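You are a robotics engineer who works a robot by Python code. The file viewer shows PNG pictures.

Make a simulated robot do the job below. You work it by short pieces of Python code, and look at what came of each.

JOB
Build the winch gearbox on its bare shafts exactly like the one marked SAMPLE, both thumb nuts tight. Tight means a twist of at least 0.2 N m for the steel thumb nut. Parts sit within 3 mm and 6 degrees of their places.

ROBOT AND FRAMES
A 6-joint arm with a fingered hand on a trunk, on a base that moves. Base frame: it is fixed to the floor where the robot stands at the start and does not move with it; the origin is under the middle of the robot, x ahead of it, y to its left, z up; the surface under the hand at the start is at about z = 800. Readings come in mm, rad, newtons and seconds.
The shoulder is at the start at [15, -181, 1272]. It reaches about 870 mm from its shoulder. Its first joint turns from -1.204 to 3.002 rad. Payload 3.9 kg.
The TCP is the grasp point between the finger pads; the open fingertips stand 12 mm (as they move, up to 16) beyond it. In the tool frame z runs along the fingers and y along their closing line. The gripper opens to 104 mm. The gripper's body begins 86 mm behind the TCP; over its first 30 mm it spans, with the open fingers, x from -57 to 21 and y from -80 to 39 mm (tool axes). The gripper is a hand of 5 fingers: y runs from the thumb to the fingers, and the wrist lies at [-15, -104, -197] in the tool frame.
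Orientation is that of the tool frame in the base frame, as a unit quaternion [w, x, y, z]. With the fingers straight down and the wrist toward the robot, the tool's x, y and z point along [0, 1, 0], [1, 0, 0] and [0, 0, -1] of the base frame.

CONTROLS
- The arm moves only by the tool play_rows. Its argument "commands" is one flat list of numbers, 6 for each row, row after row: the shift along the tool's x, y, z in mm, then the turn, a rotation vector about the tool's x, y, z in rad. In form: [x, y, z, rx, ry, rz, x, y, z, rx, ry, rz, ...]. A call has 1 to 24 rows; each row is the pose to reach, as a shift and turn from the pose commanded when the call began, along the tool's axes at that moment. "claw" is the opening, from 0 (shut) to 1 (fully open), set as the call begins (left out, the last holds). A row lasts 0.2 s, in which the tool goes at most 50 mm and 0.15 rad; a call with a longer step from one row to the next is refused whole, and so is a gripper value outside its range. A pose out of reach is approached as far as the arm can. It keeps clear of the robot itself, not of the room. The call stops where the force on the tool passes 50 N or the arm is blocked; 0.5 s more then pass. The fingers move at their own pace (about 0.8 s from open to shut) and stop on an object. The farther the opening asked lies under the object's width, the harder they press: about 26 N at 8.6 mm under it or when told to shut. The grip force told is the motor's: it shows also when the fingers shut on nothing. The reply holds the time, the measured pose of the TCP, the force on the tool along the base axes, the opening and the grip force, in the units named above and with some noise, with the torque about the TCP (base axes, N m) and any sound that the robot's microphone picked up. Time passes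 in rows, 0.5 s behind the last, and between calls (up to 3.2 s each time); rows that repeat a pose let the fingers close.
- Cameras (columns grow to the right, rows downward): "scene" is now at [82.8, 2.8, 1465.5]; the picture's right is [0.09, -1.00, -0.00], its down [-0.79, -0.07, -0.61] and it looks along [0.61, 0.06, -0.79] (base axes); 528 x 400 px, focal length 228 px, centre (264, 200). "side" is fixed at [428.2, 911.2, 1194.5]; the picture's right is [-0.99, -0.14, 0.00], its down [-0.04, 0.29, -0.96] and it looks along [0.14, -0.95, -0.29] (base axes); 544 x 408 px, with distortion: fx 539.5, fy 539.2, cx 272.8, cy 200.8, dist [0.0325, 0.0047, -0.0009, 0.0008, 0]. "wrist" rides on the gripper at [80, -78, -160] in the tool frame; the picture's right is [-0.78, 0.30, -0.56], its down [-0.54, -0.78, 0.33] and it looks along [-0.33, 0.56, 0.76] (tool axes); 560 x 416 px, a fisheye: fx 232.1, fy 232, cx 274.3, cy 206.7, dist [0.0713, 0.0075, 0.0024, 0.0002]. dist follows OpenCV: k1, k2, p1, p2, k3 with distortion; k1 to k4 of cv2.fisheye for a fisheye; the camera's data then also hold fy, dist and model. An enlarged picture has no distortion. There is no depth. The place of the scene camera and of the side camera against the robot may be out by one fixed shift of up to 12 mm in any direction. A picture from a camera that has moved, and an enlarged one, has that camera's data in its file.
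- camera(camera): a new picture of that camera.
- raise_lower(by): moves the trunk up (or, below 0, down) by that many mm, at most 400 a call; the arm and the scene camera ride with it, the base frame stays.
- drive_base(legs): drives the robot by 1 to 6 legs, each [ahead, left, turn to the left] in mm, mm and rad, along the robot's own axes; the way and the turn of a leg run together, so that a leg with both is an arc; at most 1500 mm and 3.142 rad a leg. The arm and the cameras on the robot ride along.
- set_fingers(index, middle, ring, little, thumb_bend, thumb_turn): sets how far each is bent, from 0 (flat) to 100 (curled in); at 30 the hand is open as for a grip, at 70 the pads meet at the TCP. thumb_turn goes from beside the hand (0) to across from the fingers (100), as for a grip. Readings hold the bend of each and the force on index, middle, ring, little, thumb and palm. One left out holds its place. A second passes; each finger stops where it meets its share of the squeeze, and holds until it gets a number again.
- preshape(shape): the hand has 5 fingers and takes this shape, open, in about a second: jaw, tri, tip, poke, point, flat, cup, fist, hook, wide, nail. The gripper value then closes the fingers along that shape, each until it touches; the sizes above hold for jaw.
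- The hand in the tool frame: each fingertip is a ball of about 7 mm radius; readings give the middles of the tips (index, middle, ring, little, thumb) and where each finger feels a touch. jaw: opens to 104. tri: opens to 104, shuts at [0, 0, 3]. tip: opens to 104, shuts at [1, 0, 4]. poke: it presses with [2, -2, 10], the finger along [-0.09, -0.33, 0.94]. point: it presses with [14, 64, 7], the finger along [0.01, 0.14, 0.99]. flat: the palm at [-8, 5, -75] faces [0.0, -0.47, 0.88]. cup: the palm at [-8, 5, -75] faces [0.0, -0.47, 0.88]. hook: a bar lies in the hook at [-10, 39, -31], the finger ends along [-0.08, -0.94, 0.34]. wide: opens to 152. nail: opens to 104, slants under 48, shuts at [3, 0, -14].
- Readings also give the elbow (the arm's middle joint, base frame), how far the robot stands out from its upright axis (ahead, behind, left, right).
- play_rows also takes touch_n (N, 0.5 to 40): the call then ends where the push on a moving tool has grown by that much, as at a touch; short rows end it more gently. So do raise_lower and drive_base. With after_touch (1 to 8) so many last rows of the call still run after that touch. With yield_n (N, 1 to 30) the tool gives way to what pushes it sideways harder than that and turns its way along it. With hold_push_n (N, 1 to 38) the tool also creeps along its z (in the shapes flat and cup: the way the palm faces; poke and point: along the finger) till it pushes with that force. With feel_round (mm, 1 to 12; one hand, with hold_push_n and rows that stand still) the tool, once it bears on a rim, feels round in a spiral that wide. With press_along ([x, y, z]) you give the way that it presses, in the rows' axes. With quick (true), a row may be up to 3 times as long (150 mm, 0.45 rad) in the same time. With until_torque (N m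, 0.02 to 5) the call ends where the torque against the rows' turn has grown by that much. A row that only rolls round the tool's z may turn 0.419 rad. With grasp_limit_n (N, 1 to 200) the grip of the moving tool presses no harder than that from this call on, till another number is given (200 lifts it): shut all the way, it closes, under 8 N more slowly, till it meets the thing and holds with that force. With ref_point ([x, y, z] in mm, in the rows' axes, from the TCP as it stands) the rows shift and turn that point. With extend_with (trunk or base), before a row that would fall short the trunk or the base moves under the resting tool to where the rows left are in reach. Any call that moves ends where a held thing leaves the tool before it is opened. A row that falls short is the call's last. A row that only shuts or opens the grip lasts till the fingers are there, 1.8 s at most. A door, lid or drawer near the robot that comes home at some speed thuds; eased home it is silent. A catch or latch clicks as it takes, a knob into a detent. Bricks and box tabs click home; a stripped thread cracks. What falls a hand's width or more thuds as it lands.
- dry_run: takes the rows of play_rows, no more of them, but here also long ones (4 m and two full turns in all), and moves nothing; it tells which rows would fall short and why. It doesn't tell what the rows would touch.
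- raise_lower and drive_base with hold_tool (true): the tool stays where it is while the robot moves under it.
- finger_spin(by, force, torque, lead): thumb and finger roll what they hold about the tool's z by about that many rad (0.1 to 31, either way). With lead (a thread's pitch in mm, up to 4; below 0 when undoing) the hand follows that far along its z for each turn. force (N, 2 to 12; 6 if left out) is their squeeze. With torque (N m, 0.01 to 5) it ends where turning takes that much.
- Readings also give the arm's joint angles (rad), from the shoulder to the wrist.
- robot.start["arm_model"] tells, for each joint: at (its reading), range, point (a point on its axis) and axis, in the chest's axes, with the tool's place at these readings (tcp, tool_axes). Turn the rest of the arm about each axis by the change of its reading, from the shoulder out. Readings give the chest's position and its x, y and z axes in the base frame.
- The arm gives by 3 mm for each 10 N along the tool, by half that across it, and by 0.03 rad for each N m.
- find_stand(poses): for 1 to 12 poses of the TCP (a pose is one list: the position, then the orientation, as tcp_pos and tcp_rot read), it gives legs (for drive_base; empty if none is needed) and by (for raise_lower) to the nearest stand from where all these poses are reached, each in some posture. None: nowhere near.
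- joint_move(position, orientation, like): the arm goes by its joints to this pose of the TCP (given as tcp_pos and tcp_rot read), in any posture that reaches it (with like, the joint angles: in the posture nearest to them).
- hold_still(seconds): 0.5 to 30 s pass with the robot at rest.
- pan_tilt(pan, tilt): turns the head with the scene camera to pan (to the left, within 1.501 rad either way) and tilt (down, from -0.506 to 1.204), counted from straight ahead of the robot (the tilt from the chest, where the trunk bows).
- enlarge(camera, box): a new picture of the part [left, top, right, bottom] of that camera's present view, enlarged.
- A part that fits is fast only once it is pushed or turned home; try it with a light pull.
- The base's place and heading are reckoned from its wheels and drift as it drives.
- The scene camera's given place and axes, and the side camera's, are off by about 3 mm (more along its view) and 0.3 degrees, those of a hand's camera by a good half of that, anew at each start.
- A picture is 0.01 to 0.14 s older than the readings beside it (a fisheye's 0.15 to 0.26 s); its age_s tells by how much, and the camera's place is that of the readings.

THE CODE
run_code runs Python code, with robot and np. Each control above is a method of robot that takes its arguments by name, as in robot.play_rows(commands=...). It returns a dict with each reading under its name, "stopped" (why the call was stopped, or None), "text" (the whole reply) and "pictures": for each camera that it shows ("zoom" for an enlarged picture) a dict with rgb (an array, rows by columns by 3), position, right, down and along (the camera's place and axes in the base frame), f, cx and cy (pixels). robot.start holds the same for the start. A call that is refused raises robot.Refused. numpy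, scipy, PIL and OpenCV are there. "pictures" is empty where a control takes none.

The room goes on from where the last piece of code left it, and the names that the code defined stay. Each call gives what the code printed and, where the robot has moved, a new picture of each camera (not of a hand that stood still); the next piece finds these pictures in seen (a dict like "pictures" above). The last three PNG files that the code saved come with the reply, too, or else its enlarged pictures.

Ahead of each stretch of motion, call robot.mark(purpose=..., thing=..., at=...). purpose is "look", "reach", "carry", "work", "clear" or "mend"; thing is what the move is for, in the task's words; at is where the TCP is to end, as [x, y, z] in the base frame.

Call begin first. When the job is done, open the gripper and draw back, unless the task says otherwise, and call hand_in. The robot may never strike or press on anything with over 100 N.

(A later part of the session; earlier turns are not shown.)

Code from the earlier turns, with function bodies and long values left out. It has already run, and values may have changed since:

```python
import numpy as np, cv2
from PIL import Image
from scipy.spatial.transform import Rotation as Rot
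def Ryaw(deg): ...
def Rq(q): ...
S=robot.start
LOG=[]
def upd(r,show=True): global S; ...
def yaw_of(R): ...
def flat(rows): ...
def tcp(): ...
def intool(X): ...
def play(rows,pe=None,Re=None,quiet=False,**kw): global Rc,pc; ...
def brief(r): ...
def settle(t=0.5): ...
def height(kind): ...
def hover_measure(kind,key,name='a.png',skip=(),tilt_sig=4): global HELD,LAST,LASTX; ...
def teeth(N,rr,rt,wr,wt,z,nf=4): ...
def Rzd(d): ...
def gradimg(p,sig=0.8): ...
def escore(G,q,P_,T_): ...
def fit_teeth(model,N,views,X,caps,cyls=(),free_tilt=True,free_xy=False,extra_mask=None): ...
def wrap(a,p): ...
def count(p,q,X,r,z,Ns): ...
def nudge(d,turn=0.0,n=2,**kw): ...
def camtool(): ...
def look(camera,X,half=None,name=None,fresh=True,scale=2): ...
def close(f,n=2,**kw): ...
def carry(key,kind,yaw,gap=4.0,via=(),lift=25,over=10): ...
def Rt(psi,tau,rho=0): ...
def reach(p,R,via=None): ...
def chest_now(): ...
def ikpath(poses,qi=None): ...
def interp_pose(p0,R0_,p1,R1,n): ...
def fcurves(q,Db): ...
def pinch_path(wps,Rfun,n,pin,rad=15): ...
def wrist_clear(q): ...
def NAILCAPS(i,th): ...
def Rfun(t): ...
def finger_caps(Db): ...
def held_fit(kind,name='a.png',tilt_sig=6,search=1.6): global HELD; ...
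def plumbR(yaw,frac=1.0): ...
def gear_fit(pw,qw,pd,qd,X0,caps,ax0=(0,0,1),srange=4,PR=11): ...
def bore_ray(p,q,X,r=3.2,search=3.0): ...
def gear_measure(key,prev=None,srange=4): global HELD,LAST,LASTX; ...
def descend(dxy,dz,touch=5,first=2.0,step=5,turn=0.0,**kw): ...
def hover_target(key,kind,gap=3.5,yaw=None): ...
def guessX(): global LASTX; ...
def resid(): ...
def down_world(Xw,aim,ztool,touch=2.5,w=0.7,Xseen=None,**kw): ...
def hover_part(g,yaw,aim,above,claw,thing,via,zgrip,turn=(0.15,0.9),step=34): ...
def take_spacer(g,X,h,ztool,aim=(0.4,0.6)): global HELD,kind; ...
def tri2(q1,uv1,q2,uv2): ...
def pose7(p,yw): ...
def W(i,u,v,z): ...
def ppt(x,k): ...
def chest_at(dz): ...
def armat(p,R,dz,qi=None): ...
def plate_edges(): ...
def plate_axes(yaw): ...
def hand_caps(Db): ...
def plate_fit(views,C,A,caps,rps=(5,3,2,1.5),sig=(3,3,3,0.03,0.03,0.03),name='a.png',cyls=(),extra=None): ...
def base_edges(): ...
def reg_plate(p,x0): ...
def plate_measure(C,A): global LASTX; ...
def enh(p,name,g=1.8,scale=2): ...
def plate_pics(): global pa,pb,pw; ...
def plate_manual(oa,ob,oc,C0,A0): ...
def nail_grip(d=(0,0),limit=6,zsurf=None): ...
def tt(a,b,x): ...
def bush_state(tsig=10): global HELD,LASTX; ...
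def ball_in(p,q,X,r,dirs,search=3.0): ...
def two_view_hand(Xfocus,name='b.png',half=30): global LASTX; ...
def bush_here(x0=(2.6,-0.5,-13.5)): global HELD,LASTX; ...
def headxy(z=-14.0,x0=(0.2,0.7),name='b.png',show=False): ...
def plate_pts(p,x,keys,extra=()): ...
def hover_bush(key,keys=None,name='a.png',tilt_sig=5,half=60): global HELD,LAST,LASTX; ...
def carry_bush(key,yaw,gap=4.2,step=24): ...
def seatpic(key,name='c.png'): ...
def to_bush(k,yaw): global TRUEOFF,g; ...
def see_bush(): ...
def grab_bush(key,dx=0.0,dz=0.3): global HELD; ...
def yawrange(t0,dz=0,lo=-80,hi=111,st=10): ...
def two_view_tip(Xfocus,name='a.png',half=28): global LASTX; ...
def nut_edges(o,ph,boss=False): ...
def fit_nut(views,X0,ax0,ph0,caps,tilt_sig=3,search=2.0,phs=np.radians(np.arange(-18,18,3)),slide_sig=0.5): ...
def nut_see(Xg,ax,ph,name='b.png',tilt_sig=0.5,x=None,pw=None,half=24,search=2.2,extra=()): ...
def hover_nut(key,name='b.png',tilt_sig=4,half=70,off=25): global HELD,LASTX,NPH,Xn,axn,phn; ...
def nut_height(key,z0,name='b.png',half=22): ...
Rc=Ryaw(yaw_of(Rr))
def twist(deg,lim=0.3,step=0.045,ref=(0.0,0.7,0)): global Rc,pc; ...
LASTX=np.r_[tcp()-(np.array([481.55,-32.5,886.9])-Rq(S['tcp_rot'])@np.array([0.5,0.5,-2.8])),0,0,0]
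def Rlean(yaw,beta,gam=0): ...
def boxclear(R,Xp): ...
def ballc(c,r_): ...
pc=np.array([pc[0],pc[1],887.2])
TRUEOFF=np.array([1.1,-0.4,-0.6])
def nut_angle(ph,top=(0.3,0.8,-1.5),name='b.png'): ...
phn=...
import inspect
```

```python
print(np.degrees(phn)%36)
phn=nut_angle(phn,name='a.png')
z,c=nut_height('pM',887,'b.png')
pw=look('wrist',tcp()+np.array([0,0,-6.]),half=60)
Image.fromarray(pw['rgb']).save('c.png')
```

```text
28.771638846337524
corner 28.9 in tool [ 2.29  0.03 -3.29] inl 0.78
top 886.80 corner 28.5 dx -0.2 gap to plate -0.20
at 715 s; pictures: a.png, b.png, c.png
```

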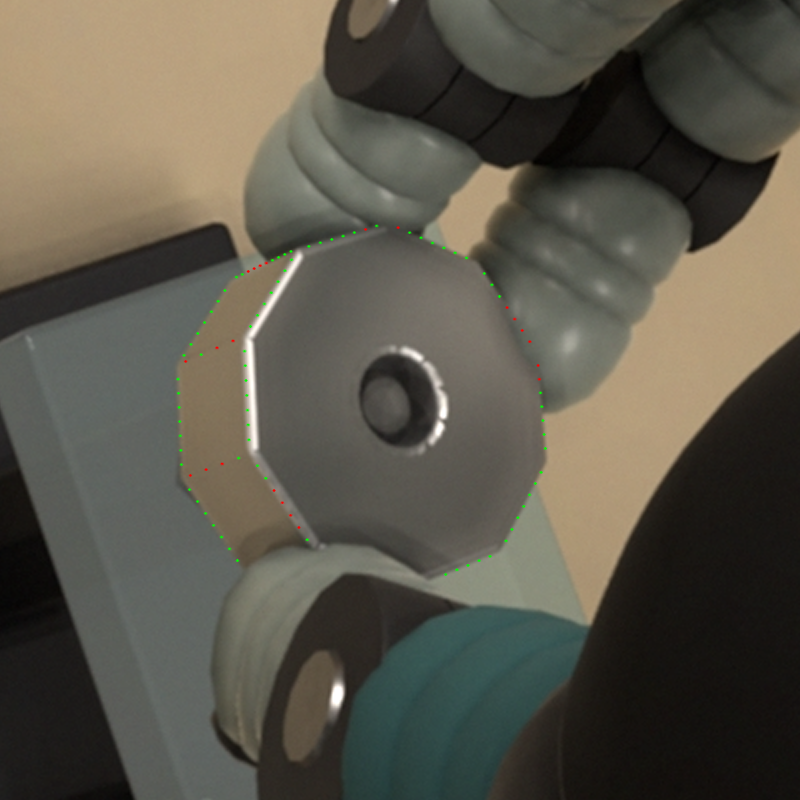

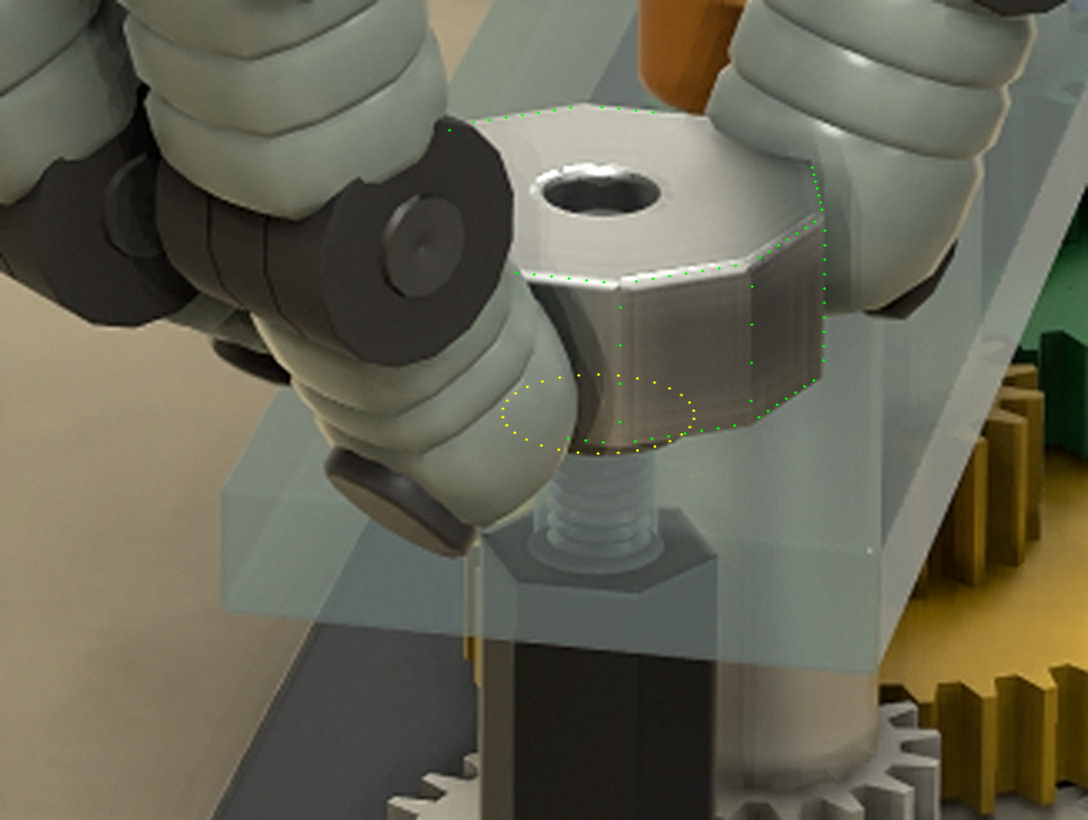

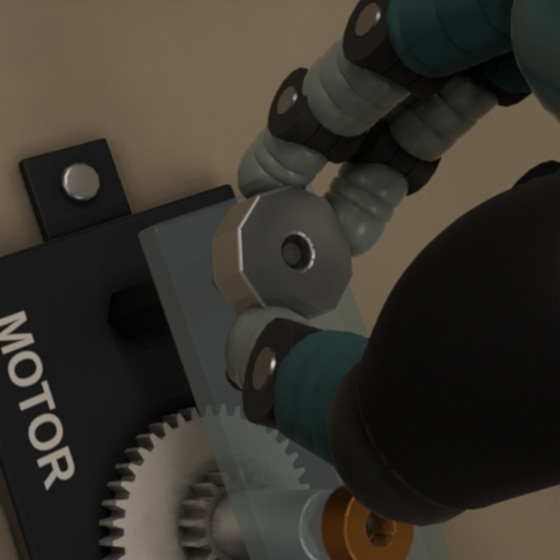

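```python
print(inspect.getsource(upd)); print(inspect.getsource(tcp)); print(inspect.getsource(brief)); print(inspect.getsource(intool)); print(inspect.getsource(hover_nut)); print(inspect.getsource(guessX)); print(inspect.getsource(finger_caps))
print('TRUEOFF',TRUEOFF,'LASTX',LASTX,'tcp()',tcp())
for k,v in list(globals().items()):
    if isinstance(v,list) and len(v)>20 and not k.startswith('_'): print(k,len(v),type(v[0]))
```

```text
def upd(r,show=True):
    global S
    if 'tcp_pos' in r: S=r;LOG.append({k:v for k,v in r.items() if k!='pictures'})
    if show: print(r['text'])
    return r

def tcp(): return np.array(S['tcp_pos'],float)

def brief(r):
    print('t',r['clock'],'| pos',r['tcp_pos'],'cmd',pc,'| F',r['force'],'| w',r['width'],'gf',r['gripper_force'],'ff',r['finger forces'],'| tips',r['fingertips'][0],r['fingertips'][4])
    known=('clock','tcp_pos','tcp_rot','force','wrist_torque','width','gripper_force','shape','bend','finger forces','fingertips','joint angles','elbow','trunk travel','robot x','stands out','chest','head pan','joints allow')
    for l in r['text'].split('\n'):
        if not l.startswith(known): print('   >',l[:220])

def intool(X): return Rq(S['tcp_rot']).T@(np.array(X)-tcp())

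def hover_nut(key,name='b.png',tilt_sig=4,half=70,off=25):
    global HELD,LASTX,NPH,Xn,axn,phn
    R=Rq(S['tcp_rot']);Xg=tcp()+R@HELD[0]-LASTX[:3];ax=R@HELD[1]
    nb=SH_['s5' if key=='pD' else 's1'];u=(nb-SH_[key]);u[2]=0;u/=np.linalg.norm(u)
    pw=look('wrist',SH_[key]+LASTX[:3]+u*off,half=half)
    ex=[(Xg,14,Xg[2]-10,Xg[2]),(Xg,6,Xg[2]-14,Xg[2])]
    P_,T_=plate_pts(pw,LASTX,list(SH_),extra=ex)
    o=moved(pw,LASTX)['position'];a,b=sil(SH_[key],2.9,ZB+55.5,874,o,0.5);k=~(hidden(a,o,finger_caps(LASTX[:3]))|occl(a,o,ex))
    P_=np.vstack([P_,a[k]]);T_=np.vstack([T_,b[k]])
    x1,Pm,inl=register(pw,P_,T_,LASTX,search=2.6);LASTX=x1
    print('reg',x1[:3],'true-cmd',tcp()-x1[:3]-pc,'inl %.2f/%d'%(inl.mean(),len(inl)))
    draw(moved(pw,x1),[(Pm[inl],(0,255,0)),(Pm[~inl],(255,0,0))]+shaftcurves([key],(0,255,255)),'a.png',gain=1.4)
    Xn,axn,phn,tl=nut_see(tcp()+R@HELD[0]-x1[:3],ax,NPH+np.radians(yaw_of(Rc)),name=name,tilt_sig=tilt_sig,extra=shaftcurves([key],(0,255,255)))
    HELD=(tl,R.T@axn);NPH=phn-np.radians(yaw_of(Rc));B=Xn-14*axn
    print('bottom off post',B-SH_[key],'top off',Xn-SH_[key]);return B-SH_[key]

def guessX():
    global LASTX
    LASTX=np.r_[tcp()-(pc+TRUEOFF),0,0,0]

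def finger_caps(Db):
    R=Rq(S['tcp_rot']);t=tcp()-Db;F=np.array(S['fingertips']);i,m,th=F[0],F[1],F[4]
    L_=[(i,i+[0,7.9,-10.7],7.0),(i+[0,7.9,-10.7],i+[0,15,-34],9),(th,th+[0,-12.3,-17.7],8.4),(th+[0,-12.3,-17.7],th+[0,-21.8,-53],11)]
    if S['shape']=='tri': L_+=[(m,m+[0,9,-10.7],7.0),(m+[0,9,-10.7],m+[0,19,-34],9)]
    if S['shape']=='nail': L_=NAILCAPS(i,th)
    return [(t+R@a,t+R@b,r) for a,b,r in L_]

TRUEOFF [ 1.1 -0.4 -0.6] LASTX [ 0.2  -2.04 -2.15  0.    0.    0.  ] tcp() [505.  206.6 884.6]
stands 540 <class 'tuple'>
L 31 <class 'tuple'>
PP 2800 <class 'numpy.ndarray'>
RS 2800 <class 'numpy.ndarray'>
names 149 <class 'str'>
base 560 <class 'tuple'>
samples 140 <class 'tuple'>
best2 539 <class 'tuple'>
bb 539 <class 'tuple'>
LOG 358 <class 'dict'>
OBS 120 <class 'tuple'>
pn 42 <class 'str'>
at 715 s; pictures: none, as the robot has not moved
```

```python
for r in LOG[-62:]:
    t=r.get('touch');f=r['fingertips']
    print(r['clock'],r['shape'],'z%.1f y%.0f'%(r['tcp_pos'][2],r['tcp_pos'][1]),'yaw %.0f'%yaw_of(Rq(r['tcp_rot'])),'Tz',r['wrist_torque'][2],'Fz',r['force'][2],'gf',r['gripper_force'],'ff',[r['finger forces'][i] for i in (0,1,4)],'tips',f[0],f[1],f[4],'T',[t[i] for i in (0,1,4)] if t else None)
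```

```text
[7.0, 7.1, 11.2] tips [9.4, 16.6, 3.9] [-8.4, 18.1, 4.4] [1.4, -16.6, 1.8] T [[7.8, 12.6, 5.1], [-6.7, 13.5, 4.8], [-0.9, -11.6, 1.5]]
579.4 tri z885.4 y-35 yaw 16 Tz 0.0 Fz 0.7 gf 13.9 ff [7.0, 7.1, 11.3] tips [7.5, 17.5, 4.2] [-8.4, 18.1, 4.4] [1.4, -16.6, 1.8] T [[6.7, 13.1, 4.4], [-7.2, 12.3, 3.8], [-0.2, -10.5, 1.9]]
581.2 tri z884.7 y-32 yaw -2 Tz 0.11 Fz 0.0 gf 20.4 ff [10.3, 10.2, 16.4] tips [9.0, 15.2, 3.2] [-8.4, 18.1, 4.4] [-3.8, -15.2, 2.2] T [[5.7, 12.2, 2.2], [-5.2, 14.5, 4.1], [-2.6, -10.4, 1.7]]
581.7 tri z884.6 y-32 yaw -2 Tz 0.11 Fz -1.0 gf 20.0 ff [10.1, 9.9, 15.4] tips [9.0, 15.2, 3.2] [-8.4, 18.1, 4.4] [-2.5, -15.0, 2.2] T [[5.9, 11.6, 2.5], [-6.6, 14.1, 3.9], [-1.7, -10.4, 2.4]]
583.6 tri z884.9 y-32 yaw -22 Tz 0.26 Fz -0.7 gf 19.7 ff [13.2, 10.4, 16.9] tips [9.0, 15.2, 3.2] [-9.1, 16.6, 3.1] [-1.1, -15.2, 1.6] T [[5.4, 12.1, 3.2], [-7.5, 13.2, 3.6], [-0.8, -10.2, 1.9]]
584.1 tri z885.0 y-32 yaw -22 Tz 0.22 Fz 0.6 gf 20.3 ff [13.4, 10.4, 16.5] tips [9.0, 15.2, 3.2] [-9.1, 16.6, 3.1] [-1.1, -15.2, 1.6] T [[5.3, 11.2, 2.8], [-7.6, 13.4, 2.7], [0.4, -10.0, 2.4]]
586.0 tri z885.6 y-30 yaw -36 Tz 0.17 Fz -0.4 gf 20.1 ff [10.3, 13.0, 16.9] tips [7.6, 12.1, 2.7] [-9.2, 17.5, 2.5] [4.1, -13.7, 2.1] T [[5.1, 11.5, 2.8], [-8.0, 13.8, 2.4], [2.9, -9.4, 2.3]]
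586.5 tri z885.6 y-30 yaw -36 Tz 0.11 Fz -0.6 gf 20.0 ff [8.1, 12.9, 17.6] tips [8.9, 12.5, 3.4] [-9.2, 17.5, 2.5] [4.1, -13.7, 2.1] T [[4.6, 9.8, 2.9], [-8.2, 14.0, 3.1], [1.9, -8.8, 2.2]]
590.7 tri z884.2 y-34 yaw 2 Tz 0.03 Fz -0.4 gf 0.1 ff [0.0, 0.0, 0.1] tips [8.4, 23.7, 4.4] [-8.6, 23.6, 3.9] [0.1, -24.7, 3.0] T None
591.2 tri z884.1 y-34 yaw 2 Tz 0.0 Fz 0.0 gf 0.0 ff [0.0, 0.0, 0.0] tips [8.4, 23.7, 4.4] [-8.6, 23.6, 3.9] [0.1, -24.7, 3.0] T None
591.7 tri z884.0 y-34 yaw 2 Tz 0.01 Fz 0.0 gf 0.2 ff [0.0, 0.0, 0.1] tips [8.4, 23.7, 4.4] [-8.6, 23.6, 3.9] [0.1, -24.7, 3.0] T None
593.7 tri z885.6 y-37 yaw 2 Tz -0.02 Fz 0.7 gf 25.8 ff [16.3, 13.7, 22.1] tips [9.1, 16.8, 4.5] [-9.3, 15.4, 3.9] [-0.9, -15.8, 2.8] T [[8.1, 13.6, 4.5], [-5.6, 13.2, 3.0], [-1.0, -9.9, 2.8]]
594.2 tri z885.5 y-36 yaw 2 Tz -0.02 Fz 1.1 gf 26.0 ff [16.5, 14.2, 22.6] tips [9.1, 16.8, 4.5] [-10.2, 15.1, 2.8] [-0.9, -15.8, 2.8] T [[8.8, 14.1, 5.2], [-5.4, 13.2, 2.3], [0.2, -10.2, 2.5]]
599.1 tri z884.4 y-32 yaw -32 Tz 0.27 Fz 0.8 gf 26.2 ff [22.3, 14.9, 27.0] tips [8.4, 15.5, 3.6] [-9.3, 17.0, 3.0] [-1.6, -16.2, 3.0] T [[6.4, 13.8, 4.2], [-7.2, 13.1, 3.4], [-0.5, -9.4, 2.1]]
599.6 tri z884.4 y-32 yaw -32 Tz 0.3 Fz -0.4 gf 26.0 ff [22.7, 14.2, 26.9] tips [8.4, 15.5, 3.6] [-9.3, 17.0, 3.0] [-1.3, -15.2, 2.5] T [[6.3, 12.7, 4.6], [-7.4, 12.8, 2.9], [-0.9, -10.5, 3.4]]
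603.2 tri z916.5 y-22 yaw -20 Tz -0.04 Fz 0.3 gf 0.1 ff [0.1, 0.0, 0.0] tips [9.2, 25.4, 3.9] [-8.6, 25.0, 3.3] [-0.2, -25.5, 2.9] T None
604.1 tip z916.4 y-22 yaw -20 Tz 0.03 Fz 0.0 gf 0.1 ff [0.1, 0.0, 0.1] tips [-0.5, 57.7, 2.4] [-8.2, -3.2, -42.8] [0.3, -58.4, 2.1] T None
609.2 tip z833.4 y114 yaw 66 Tz -0.03 Fz 1.1 gf 0.1 ff [0.0, 0.0, 0.0] tips [-0.1, 26.3, 3.5] [-8.7, -3.6, -47.0] [0.3, -27.2, 2.4] T None
609.8 tip z833.5 y115 yaw 66 Tz 0.0 Fz -0.7 gf 0.1 ff [0.1, 0.0, 0.0] tips [-0.1, 26.3, 3.5] [-8.7, -3.6, -47.0] [0.3, -27.2, 2.4] T None
611.5 tip z812.4 y116 yaw 66 Tz -0.01 Fz 1.4 gf 0.2 ff [1.0, 0.0, 0.2] tips [-0.1, 26.3, 3.5] [-8.7, -3.6, -47.0] [0.3, -27.2, 2.4] T [[3.2, 27.4, 11.8], None, None]
612.0 tip z812.2 y116 yaw 66 Tz -0.01 Fz 2.1 gf 0.0 ff [1.7, 0.0, 1.0] tips [-0.1, 26.3, 3.5] [-8.7, -3.6, -47.0] [0.3, -27.2, 2.4] T [[3.4, 28.0, 12.1], None, [3.1, -29.7, 11.7]]
613.0 tip z812.0 y116 yaw 66 Tz 0.01 Fz 2.1 gf 0.1 ff [2.4, 0.1, 0.0] tips [1.2, 24.6, 4.2] [-8.7, -3.6, -47.0] [0.3, -27.2, 2.4] T [[2.6, 27.3, 12.6], None, None]
614.5 tip z811.9 y116 yaw 66 Tz 0.01 Fz 1.2 gf 2.7 ff [4.2, 0.0, 3.1] tips [-0.4, 15.3, 4.2] [-8.9, -3.9, -52.9] [0.0, -20.8, 2.9] T [[1.2, 12.7, 6.1], None, [-0.1, -15.1, 4.1]]
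615.0 tip z812.0 y116 yaw 66 Tz -0.01 Fz 2.2 gf 3.0 ff [5.0, 0.0, 3.3] tips [-0.2, 17.2, 4.0] [-9.0, -3.8, -53.5] [0.0, -20.8, 2.9] T [[1.0, 13.8, 7.1], None, [-0.5, -14.3, 3.0]]
619.5 tip z904.0 y208 yaw 82 Tz -0.02 Fz 0.9 gf 2.4 ff [3.0, 0.0, 3.0] tips [-0.2, 17.2, 4.0] [-8.2, -2.6, -54.1] [0.0, -20.8, 2.9] T [[0.7, 11.2, 3.5], None, [-0.1, -14.7, 3.5]]
620.0 tip z903.6 y208 yaw 82 Tz -0.01 Fz -0.7 gf 3.1 ff [2.9, 0.1, 3.0] tips [-0.2, 17.2, 4.0] [-8.2, -2.6, -54.1] [0.0, -20.8, 2.9] T [[0.2, 11.2, 4.2], None, [-0.4, -15.2, 3.6]]
621.1 tip z899.5 y209 yaw 82 Tz 0.01 Fz -0.6 gf 2.9 ff [2.9, 0.0, 2.9] tips [-0.2, 17.2, 4.0] [-8.2, -2.6, -54.1] [1.5, -21.3, 2.7] T [[0.0, 11.8, 3.3], None, [-0.6, -14.2, 2.9]]
621.6 tip z899.6 y209 yaw 82 Tz 0.0 Fz -0.2 gf 2.5 ff [2.9, 0.0, 2.9] tips [-0.2, 17.2, 4.0] [-8.2, -2.6, -54.1] [1.5, -21.3, 2.7] T [[0.4, 11.6, 4.2], None, [0.6, -13.1, 2.8]]
623.9 tip z890.3 y210 yaw 82 Tz 0.02 Fz 2.1 gf 3.0 ff [3.2, 0.0, 3.3] tips [-0.2, 17.2, 4.0] [-8.2, -2.6, -54.1] [0.0, -20.2, 3.1] T [[0.7, 12.3, 4.0], None, [0.7, -14.3, 3.2]]
624.4 tip z890.3 y210 yaw 82 Tz -0.03 Fz 1.9 gf 3.5 ff [3.2, 0.0, 3.3] tips [-0.2, 17.2, 4.0] [-8.2, -2.6, -54.1] [0.0, -20.2, 3.1] T [[0.5, 12.7, 4.0], None, [0.1, -13.7, 3.2]]
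627.4 tip z889.7 y207 yaw 45 Tz 0.02 Fz 0.6 gf 0.1 ff [0.0, 0.0, 0.1] tips [0.7, 23.6, 3.5] [-9.9, -3.8, -47.5] [0.0, -24.7, 3.4] T None
627.9 tip z888.7 y206 yaw 45 Tz -0.01 Fz 0.0 gf 0.2 ff [0.1, 0.0, 0.1] tips [0.7, 23.6, 3.5] [-9.9, -3.8, -47.5] [0.0, -24.7, 3.4] T None
679.9 tip z885.9 y206 yaw 45 Tz -0.01 Fz 0.6 gf 0.0 ff [0.0, 0.0, 0.2] tips [6.8, 20.4, 4.2] [-8.2, -2.4, -51.5] [-7.6, -19.4, 2.9] T None
694.9 tip z885.5 y206 yaw 45 Tz -0.03 Fz 0.0 gf 0.0 ff [0.0, 0.1, 0.1] tips [8.0, 20.8, 3.9] [-9.0, -3.5, -51.7] [-8.5, -19.6, 2.8] T None
695.9 tri z885.5 y206 yaw 45 Tz 0.0 Fz 0.6 gf 0.0 ff [0.0, 0.1, 0.0] tips [7.6, 58.3, 2.7] [-8.8, 51.9, 3.8] [0.0, -56.5, 2.9] T None
699.9 tri z884.0 y207 yaw 94 Tz 0.01 Fz 0.8 gf 0.0 ff [0.0, 0.1, 1.8] tips [9.2, 24.9, 3.5] [-8.9, 24.7, 3.8] [1.1, -25.5, 2.9] T [None, None, [3.9, -27.8, 12.2]]
700.4 tri z883.5 y207 yaw 94 Tz -0.03 Fz 1.1 gf 0.2 ff [0.1, 0.0, 0.1] tips [9.2, 24.9, 3.5] [-8.9, 24.7, 3.8] [-0.8, -25.5, 2.2] T None
702.4 tri z884.9 y207 yaw 94 Tz -0.01 Fz 1.8 gf 19.6 ff [11.0, 9.0, 17.2] tips [8.9, 17.0, 3.6] [-10.2, 14.0, 3.8] [-0.6, -15.7, 3.0] T [[7.6, 11.5, 3.4], [-6.5, 12.1, 4.3], [1.1, -12.0, 3.1]]
702.9 tri z884.9 y207 yaw 94 Tz -0.03 Fz 2.0 gf 20.1 ff [11.4, 9.5, 17.7] tips [8.9, 17.0, 3.6] [-10.4, 13.9, 3.2] [-0.6, -15.7, 3.0] T [[8.5, 12.0, 4.7], [-5.8, 12.8, 4.5], [1.1, -11.0, 3.3]]
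707.5 tri z884.4 y209 yaw 59 Tz 0.31 Fz 1.3 gf 19.4 ff [15.9, 13.2, 19.9] tips [9.6, 14.5, 3.1] [-8.4, 15.9, 4.6] [-0.6, -15.7, 3.0] T [[7.2, 10.7, 2.5], [-7.5, 12.2, 4.6], [-0.8, -12.4, 3.7]]
708.1 tri z883.9 y211 yaw 58 Tz 0.06 Fz -0.6 gf 19.9 ff [9.5, 12.7, 12.1] tips [9.2, 10.6, 3.2] [-8.2, 15.0, 2.7] [14.0, -6.0, -1.5] T [[5.3, 8.4, 3.2], [-6.8, 10.5, 3.6], [10.4, -3.6, -1.4]]
710.2 tri z884.5 y206 yaw 58 Tz 0.01 Fz 0.3 gf 0.1 ff [0.0, 0.8, 0.0] tips [7.9, 25.2, 4.8] [-9.3, 24.8, 3.9] [0.0, -25.1, 3.0] T [None, [-10.2, 23.3, 11.3], None]
710.7 tri z884.4 y206 yaw 58 Tz -0.04 Fz 0.7 gf 0.0 ff [0.0, 0.0, 0.5] tips [7.9, 25.2, 4.8] [-8.5, 25.1, 3.3] [0.0, -25.1, 3.0] T [None, None, [4.4, -28.5, 11.5]]
712.3 tri z885.0 y206 yaw 58 Tz -0.02 Fz 0.4 gf 16.3 ff [13.3, 5.6, 18.7] tips [9.3, 16.4, 4.9] [-10.3, 15.5, 1.4] [-1.4, -16.5, 2.0] T [[8.5, 11.6, 4.9], [-5.6, 13.2, 2.3], [0.7, -10.8, 2.8]]
712.8 tri z885.1 y206 yaw 58 Tz 0.01 Fz -0.5 gf 15.8 ff [13.2, 6.2, 18.4] tips [9.3, 16.4, 4.9] [-8.9, 15.1, 2.4] [-1.4, -16.5, 2.0] T [[8.6, 12.4, 4.8], [-5.0, 11.8, 2.1], [0.7, -11.1, 3.1]]
714.6 tri z884.6 y207 yaw 39 Tz 0.16 Fz 0.0 gf 23.4 ff [17.8, 7.7, 21.1] tips [9.3, 16.4, 4.9] [-8.9, 15.1, 2.4] [-1.9, -15.4, 1.9] T [[7.0, 13.6, 6.9], [-5.8, 11.6, 2.4], [0.0, -11.3, 1.5]]
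715.1 tri z884.6 y207 yaw 39 Tz 0.18 Fz -0.1 gf 23.1 ff [18.0, 7.8, 21.3] tips [9.3, 16.4, 4.9] [-8.9, 15.1, 2.4] [-1.9, -15.4, 1.9] T [[7.0, 14.2, 7.5], [-6.1, 11.4, 2.0], [-0.4, -11.4, 1.8]]
at 715 s; pictures: none, as the robot has not moved
```

```python
def Rt(yaw,t=-2.5): return Ryaw(yaw)@Rot.from_rotvec([np.radians(t),0,0]).as_matrix()
NM=np.array([504.25,209.0,886.75])
R1=Rt(88)
tgt=np.array([NM[0],NM[1],0])-R1@np.array([0.5,0.9,3.4])-np.array([1.1,-0.4,0]);tgt[2]=pc[2]+1.6
print(tgt)
rv=Rot.from_matrix(Rc.T@R1).as_rotvec();d=Rc.T@(tgt-pc)
fr=np.array([0.08,0.22,0.38,0.54,0.70,0.84,0.95,1.0])
rows=[[0]*6]+[list(d*min(1,f*4+0.3))+list(rv*f) for f in fr]
print(np.abs(np.diff(np.r_[0,fr])).max()*np.linalg.norm(rv))
print(robot.dry_run(commands=flat(rows))['text'])
for y in (50,40,35):
    print(y,robot.dry_run(commands=flat([list(d)+list(Rot.from_matrix(Rc.T@Rt(y)).as_rotvec())]))['text'][:150])
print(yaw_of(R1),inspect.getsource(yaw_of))
```

```text
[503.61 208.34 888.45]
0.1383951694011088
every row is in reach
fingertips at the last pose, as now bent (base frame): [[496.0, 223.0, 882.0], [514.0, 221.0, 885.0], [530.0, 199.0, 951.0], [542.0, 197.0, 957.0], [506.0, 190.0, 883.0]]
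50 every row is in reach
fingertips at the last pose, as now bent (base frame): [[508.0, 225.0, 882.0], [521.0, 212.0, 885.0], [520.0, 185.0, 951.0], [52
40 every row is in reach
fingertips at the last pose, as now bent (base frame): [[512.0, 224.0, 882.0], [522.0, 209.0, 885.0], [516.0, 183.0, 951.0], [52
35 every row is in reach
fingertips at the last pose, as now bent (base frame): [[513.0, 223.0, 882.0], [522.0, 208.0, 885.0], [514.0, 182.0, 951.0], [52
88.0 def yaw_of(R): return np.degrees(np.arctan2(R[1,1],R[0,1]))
at 715 s; pictures: scene, wrist, side
```

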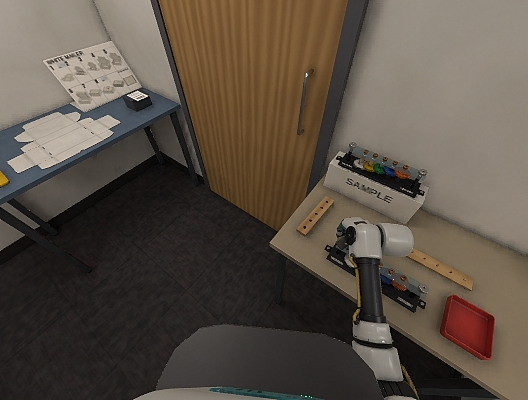

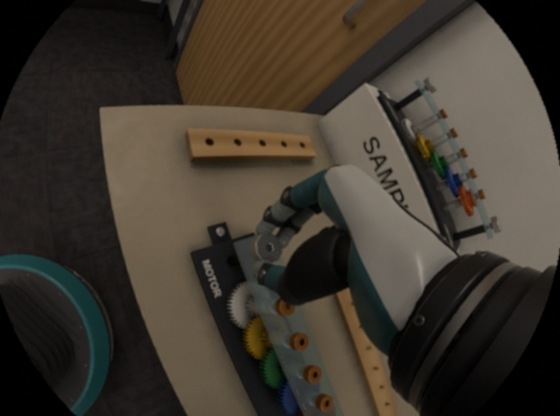

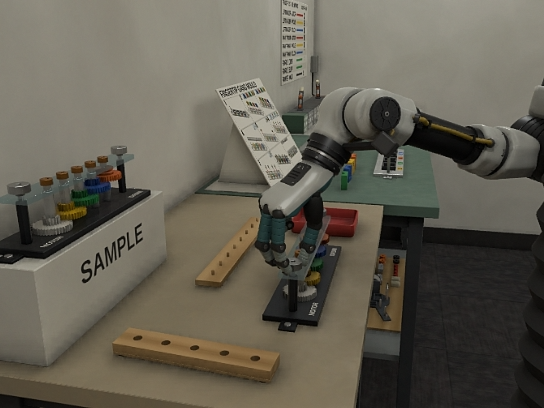

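```python
robot.mark(purpose='work',thing='steel thumb nut',at=[float(v) for v in tgt])
r=play(rows,claw=0.33)
print(S.get('touch'),S['fingertips'],yaw_of(Rq(S['tcp_rot'])))
guessX()
z,c=nut_height('pM',887,'b.png',half=30)
phn=nut_angle(phn,top=(0.5,0.9,-0.8),name='a.png')
```

```text
t 718.1 | pos [502.9, 205.8, 885.8] cmd [503.61 208.34 888.45] | F [-0.7, -0.8, 0.9] | w 36.8 gf 0.0 ff [0.0, 0.0, 0.0, 0.0, 0.0, 0.0] | tips [9.2, 24.2, 4.9] [-0.5, -26.6, 2.7]
None [[9.2, 24.2, 4.9], [-8.7, 23.8, 3.8], [-24.1, -6.5, -55.9], [-37.7, -9.3, -62.3], [-0.5, -26.6, 2.7]] 87.81486749302492
top 886.30 corner 18.0 dx 0.0 gap to plate -0.70
corner 28.0 in tool [ 1.    0.88 -0.42] inl 0.87
at 718 s; pictures: scene, wrist, side, b.png, a.png
```

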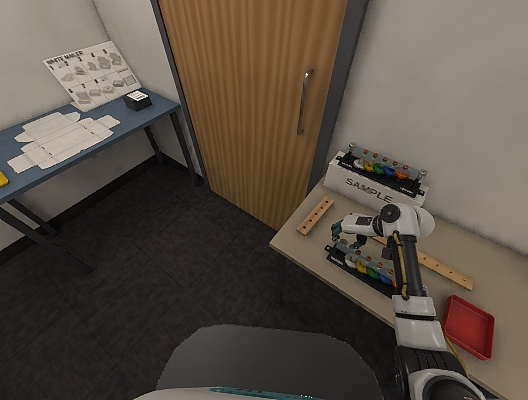

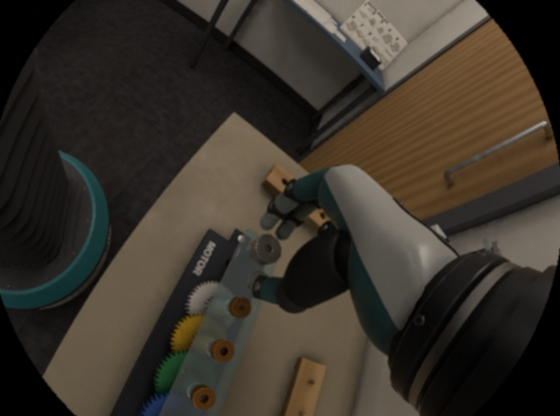

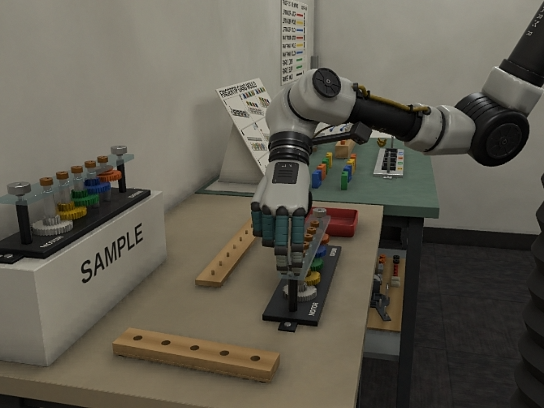

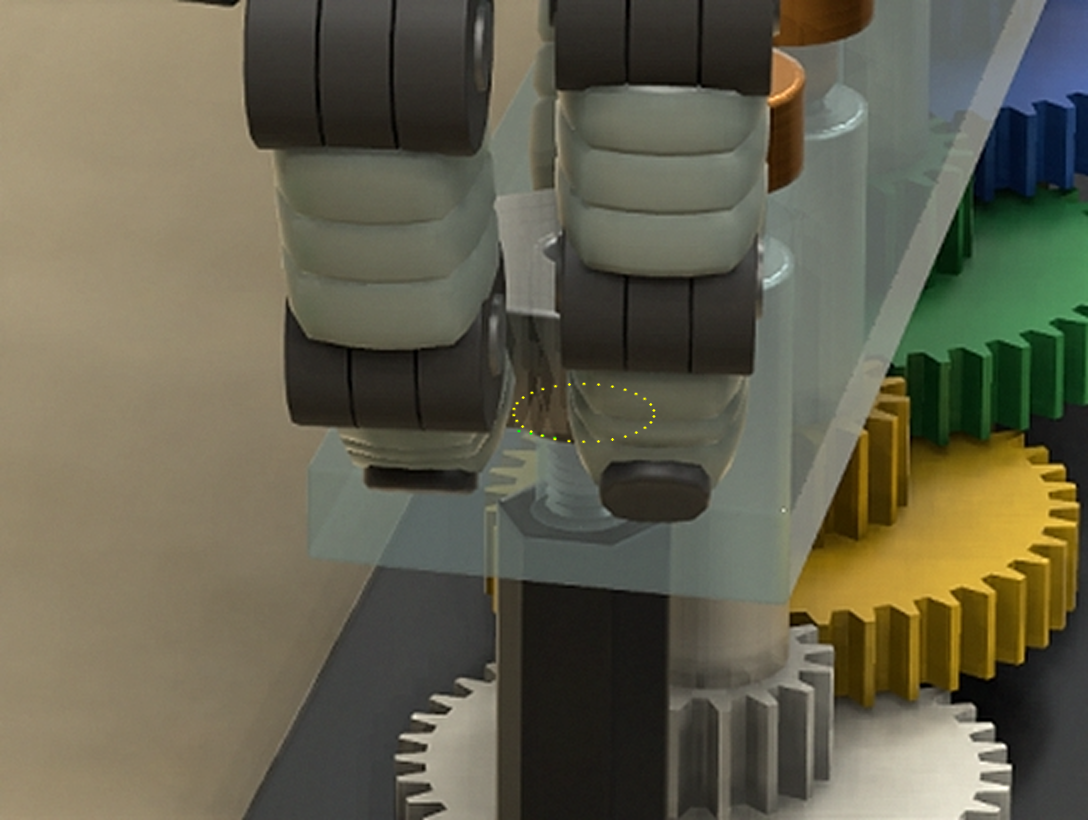

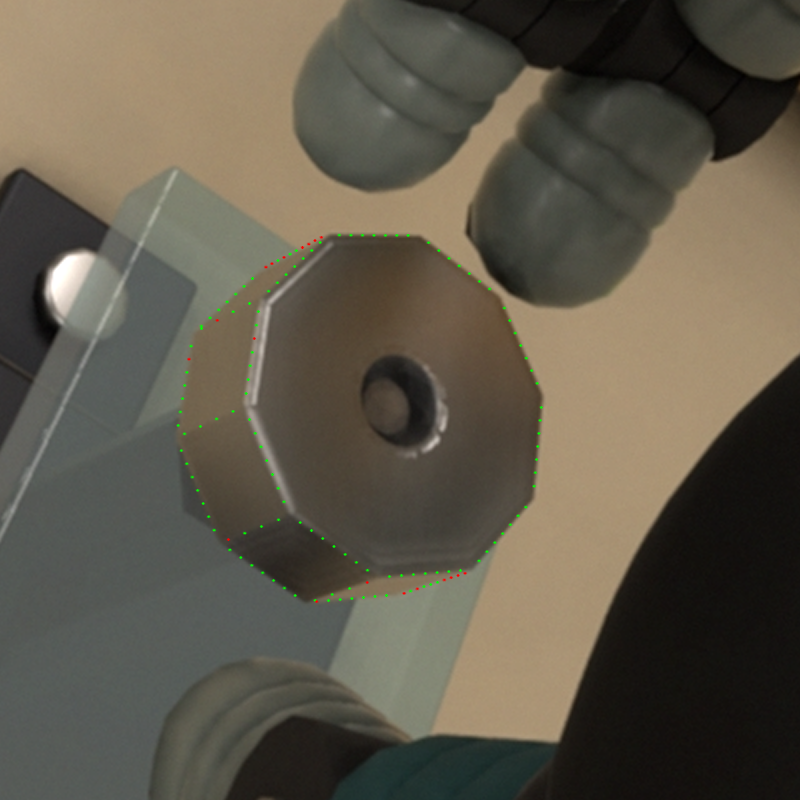

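```python
r=play([[0]*6]*2,claw=0.0,grasp_limit_n=23)
print(S['fingertips'][0],S['fingertips'][1],S['fingertips'][4],S['wrist_torque'])
phn=nut_angle(phn,top=(0.8,0.9,-0.6),name='a.png')
```

```text
t 720.0 | pos [505.6, 205.8, 887.1] cmd [503.61 208.34 888.45] | F [0.9, 2.2, 0.2] | w 19.4 gf 16.1 ff [7.7, 9.4, 0.0, 0.1, 14.3, 0.1] | tips [9.2, 17.1, 3.5] [-0.4, -16.1, 1.6]
   > mean force: [0.24, 0.85, 0.18]
   > touch: [[7.4, 12.6, 3.4], [-7.1, 11.0, 2.4], -, -, [0.7, -10.9, 2.7]]
[9.2, 17.1, 3.5] [-9.1, 15.4, 3.5] [-0.4, -16.1, 1.6] [-0.02, 0.0, 0.03]
corner 27.9 in tool [ 1.68  0.09 -0.96] inl 0.80
at 720 s; pictures: scene, wrist, side, a.png
```

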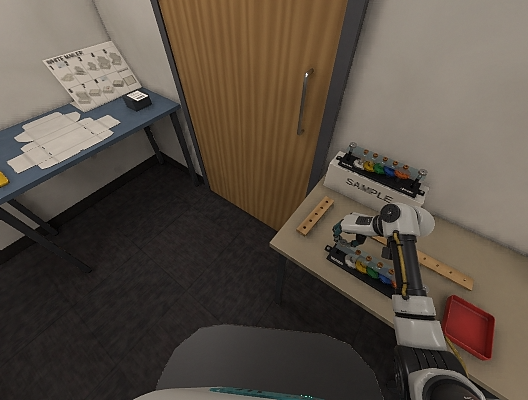

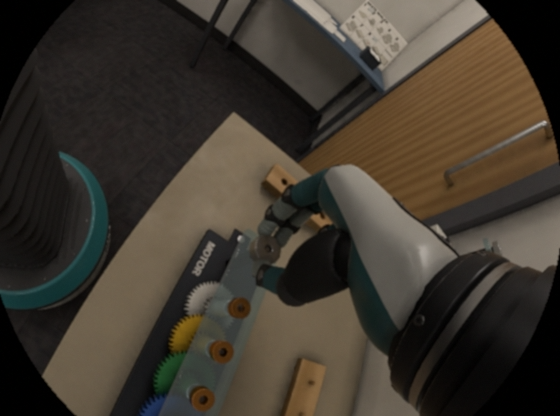

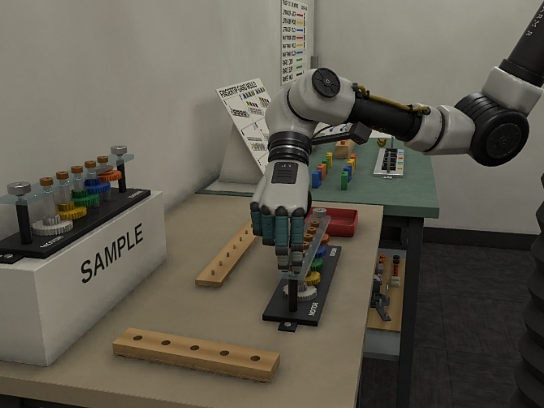

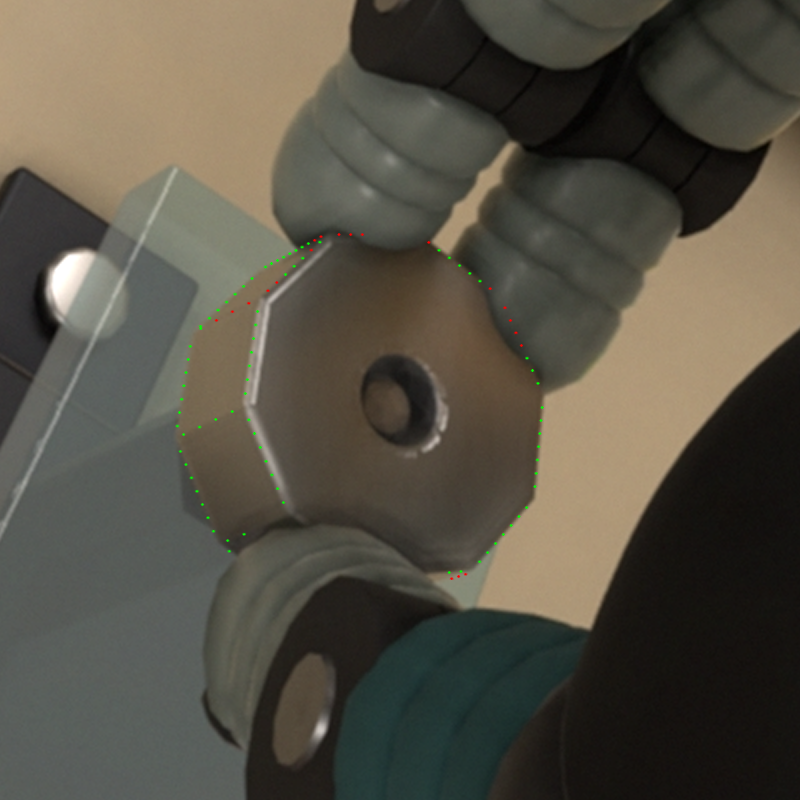

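```python
def twist2(deg,lim=0.3,step=0.05,ref=(0.7,0.8,3.0)):
    global pc,Rc
    ax=Rc.T@np.array([0,0,-1.]);n=max(1,int(np.ceil(abs(np.radians(deg))/step)))
    rows=[[0,0,0]+list(ax*np.radians(deg)*(i+1)/n) for i in range(n)]
    ref=np.array(ref,float);y0=yaw_of(Rq(S['tcp_rot']))
    r=robot.play_rows(commands=flat(rows),until_torque=lim,ref_point=[float(v) for v in ref]);upd(r,False);brief(r);print('torque',r['wrist_torque'],'stopped',r['stopped'])
    turned=deg if not r['stopped'] else y0-yaw_of(Rq(r['tcp_rot']))
    R1=Rc@Rot.from_rotvec(ax*np.radians(turned)).as_matrix();pc=pc+Rc@ref-R1@ref;Rc=R1
    print('yaw',round(yaw_of(Rq(S['tcp_rot'])),1),'tips',S['fingertips'][0],S['fingertips'][1],S['fingertips'][4])
    return r
r=twist2(30,0.3)
phn=nut_angle(phn-np.radians(6),top=(0.8,0.9,-0.8),name='a.png')
```

```text
t 722.6 | pos [506.0, 205.7, 885.9] cmd [503.61 208.34 888.45] | F [2.2, -0.8, -0.4] | w 17.2 gf 23.3 ff [11.5, 12.2, 0.0, 0.1, 20.0, 0.0] | tips [9.8, 15.9, 4.3] [-0.8, -15.3, 1.4]
   > touch: [[8.3, 12.3, 3.1], [-4.6, 11.1, 3.3], -, -, [1.2, -11.3, 1.7]]
torque [-0.01, 0.02, 0.11] stopped None
yaw 57.8 tips [9.8, 15.9, 4.3] [-7.9, 13.9, 2.4] [-0.8, -15.3, 1.4]
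corner 9.9 in tool [ 3.15  0.01 -1.31] inl 0.78
at 723 s; pictures: scene, wrist, side, a.png
```

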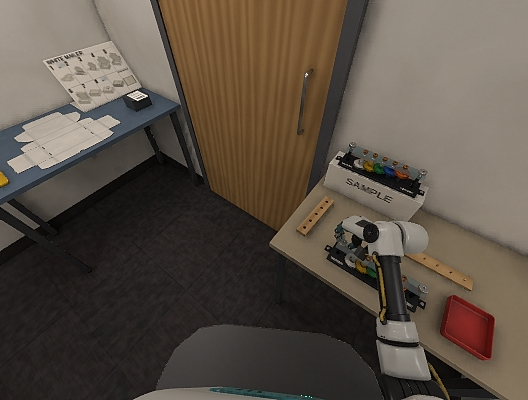

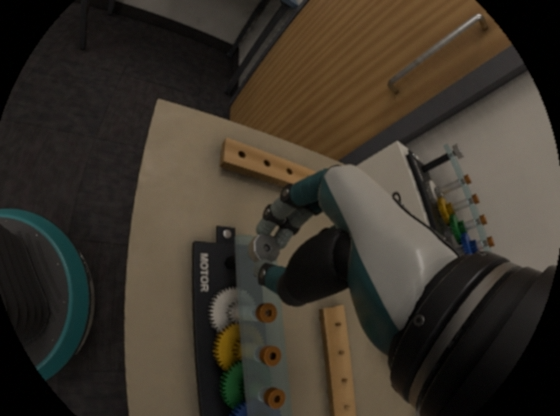

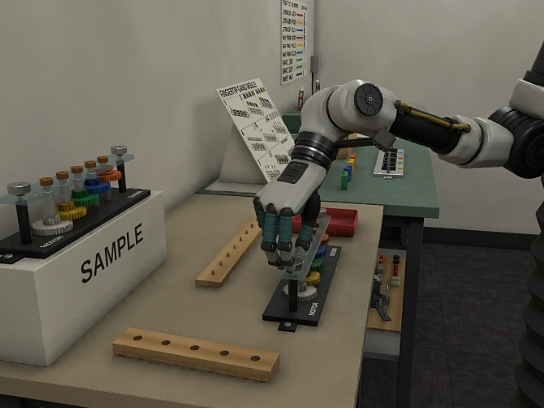

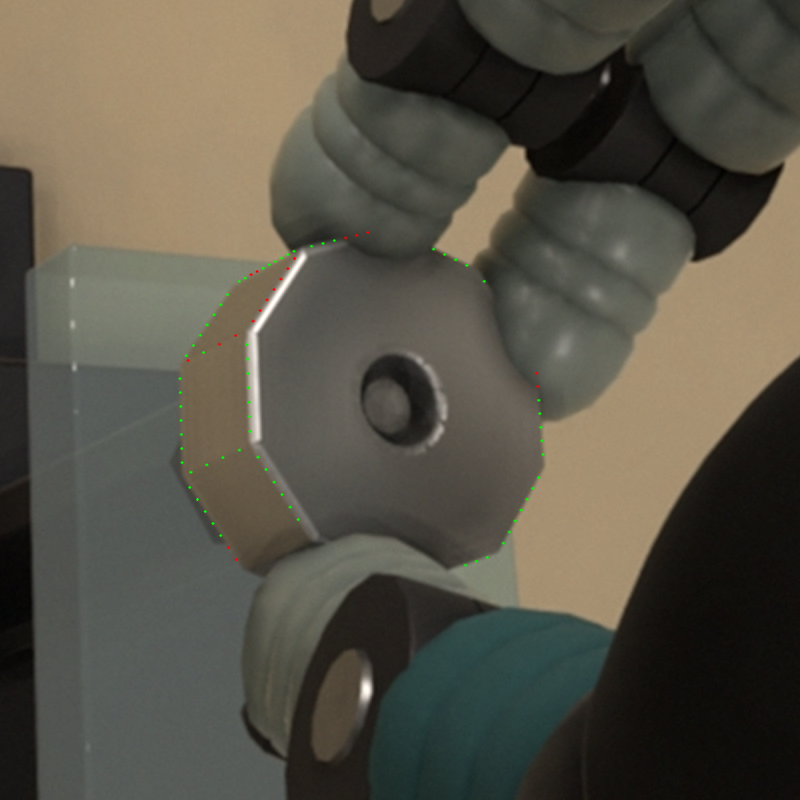

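```python
ax=Rc.T@np.array([0,0,-1.])
for dg in (24,27,30):
    print(dg,robot.dry_run(commands=flat([[0,0,0]+list(ax*np.radians(dg))]))['text'][:120])
r=twist2(25,0.21,ref=(1.5,0.8,3.0))
phn=nut_angle(phn-np.radians(16),top=(1.8,0.9,-0.8),name='a.png')
```

```text
24 every row is in reach
fingertips at the last pose, as now bent (base frame): [[512.0, 223.0, 883.0], [520.0, 207.0, 884.
27 every row is in reach
fingertips at the last pose, as now bent (base frame): [[513.0, 223.0, 883.0], [520.0, 207.0, 884.
30 every row is in reach
fingertips at the last pose, as now bent (base frame): [[514.0, 223.0, 883.0], [520.0, 206.0, 884.
t 725.1 | pos [504.5, 205.0, 886.4] cmd [503.05 208.13 888.45] | F [-0.4, -2.6, 0.7] | w 17.3 gf 22.8 ff [14.3, 7.7, 0.0, 0.1, 20.6, 0.0] | tips [9.9, 17.3, 3.7] [0.5, -15.6, 2.4]
   > touch: [[7.6, 14.5, 4.1], [-8.0, 10.0, 3.4], -, -, [-0.1, -11.5, 1.6]]
torque [0.0, 0.02, 0.17] stopped None
yaw 33.1 tips [9.9, 17.3, 3.7] [-11.1, 13.2, 3.4] [0.5, -15.6, 2.4]
corner 26.6 in tool [ 3.66  0.49 -1.46] inl 0.76
at 725 s; pictures: scene, wrist, side, a.png
```

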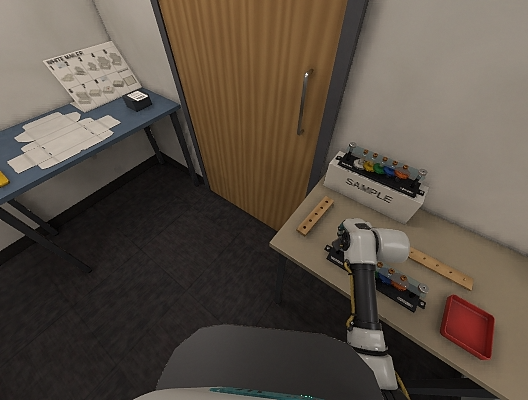

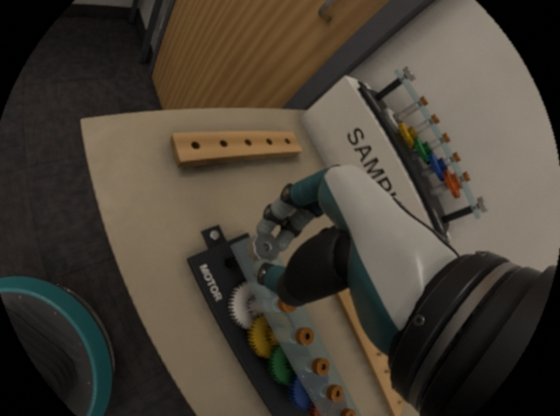

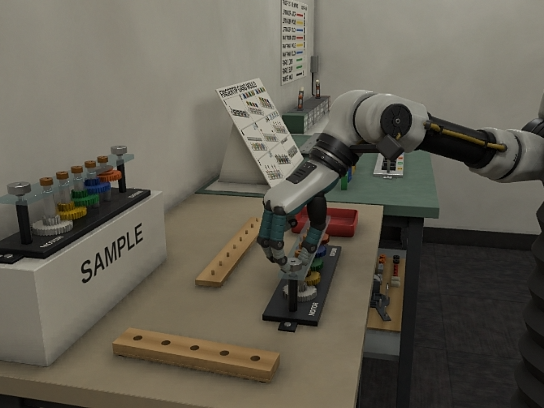

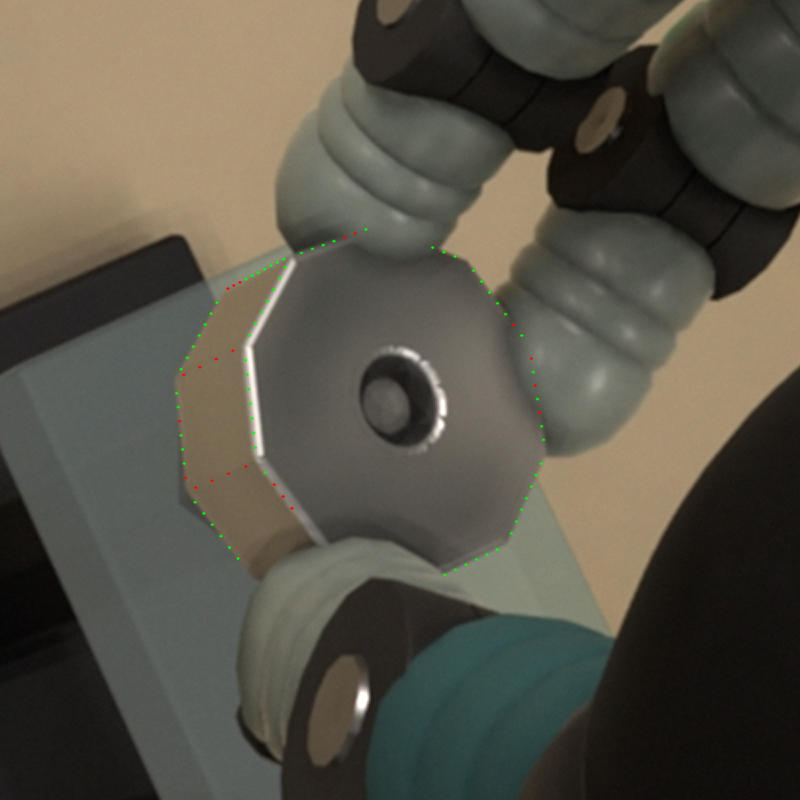

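```python
R1=Rt(88)
tgt=np.array([NM[0],NM[1],0])-R1@np.array([0.0,0.9,3.4])-np.array([1.1,-0.4,0]);tgt[2]=888.35
rv=Rot.from_matrix(Rc.T@R1).as_rotvec();d=Rc.T@(tgt-pc)
fr=np.array([0.07,0.20,0.34,0.48,0.62,0.76,0.88,0.96,1.0])
rows=[[0]*6]+[list(d*f)+list(rv*f) for f in fr]
print(tgt,np.abs(np.diff(np.r_[0,fr])).max()*np.linalg.norm(rv))
robot.mark(purpose='work',thing='steel thumb nut',at=[float(v) for v in tgt])
r=play(rows,claw=0.33)
print(S.get('touch'))
phn=nut_angle(phn,top=(0.5,0.9,-0.6),name='a.png')
```

```text
[503.11 208.35 888.35] 0.13439035240356317
t 728.2 | pos [506.1, 205.9, 887.1] cmd [503.11 208.35 888.35] | F [-0.1, 0.5, 0.4] | w 34.3 gf 0.1 ff [0.1, 0.1, 0.0, 0.1, 0.0, 0.0] | tips [8.8, 23.8, 3.6] [0.7, -24.4, 3.4]
None
corner 27.7 in tool [ 1.57  1.23 -0.69] inl 0.83
at 728 s; pictures: scene, wrist, side, a.png
```

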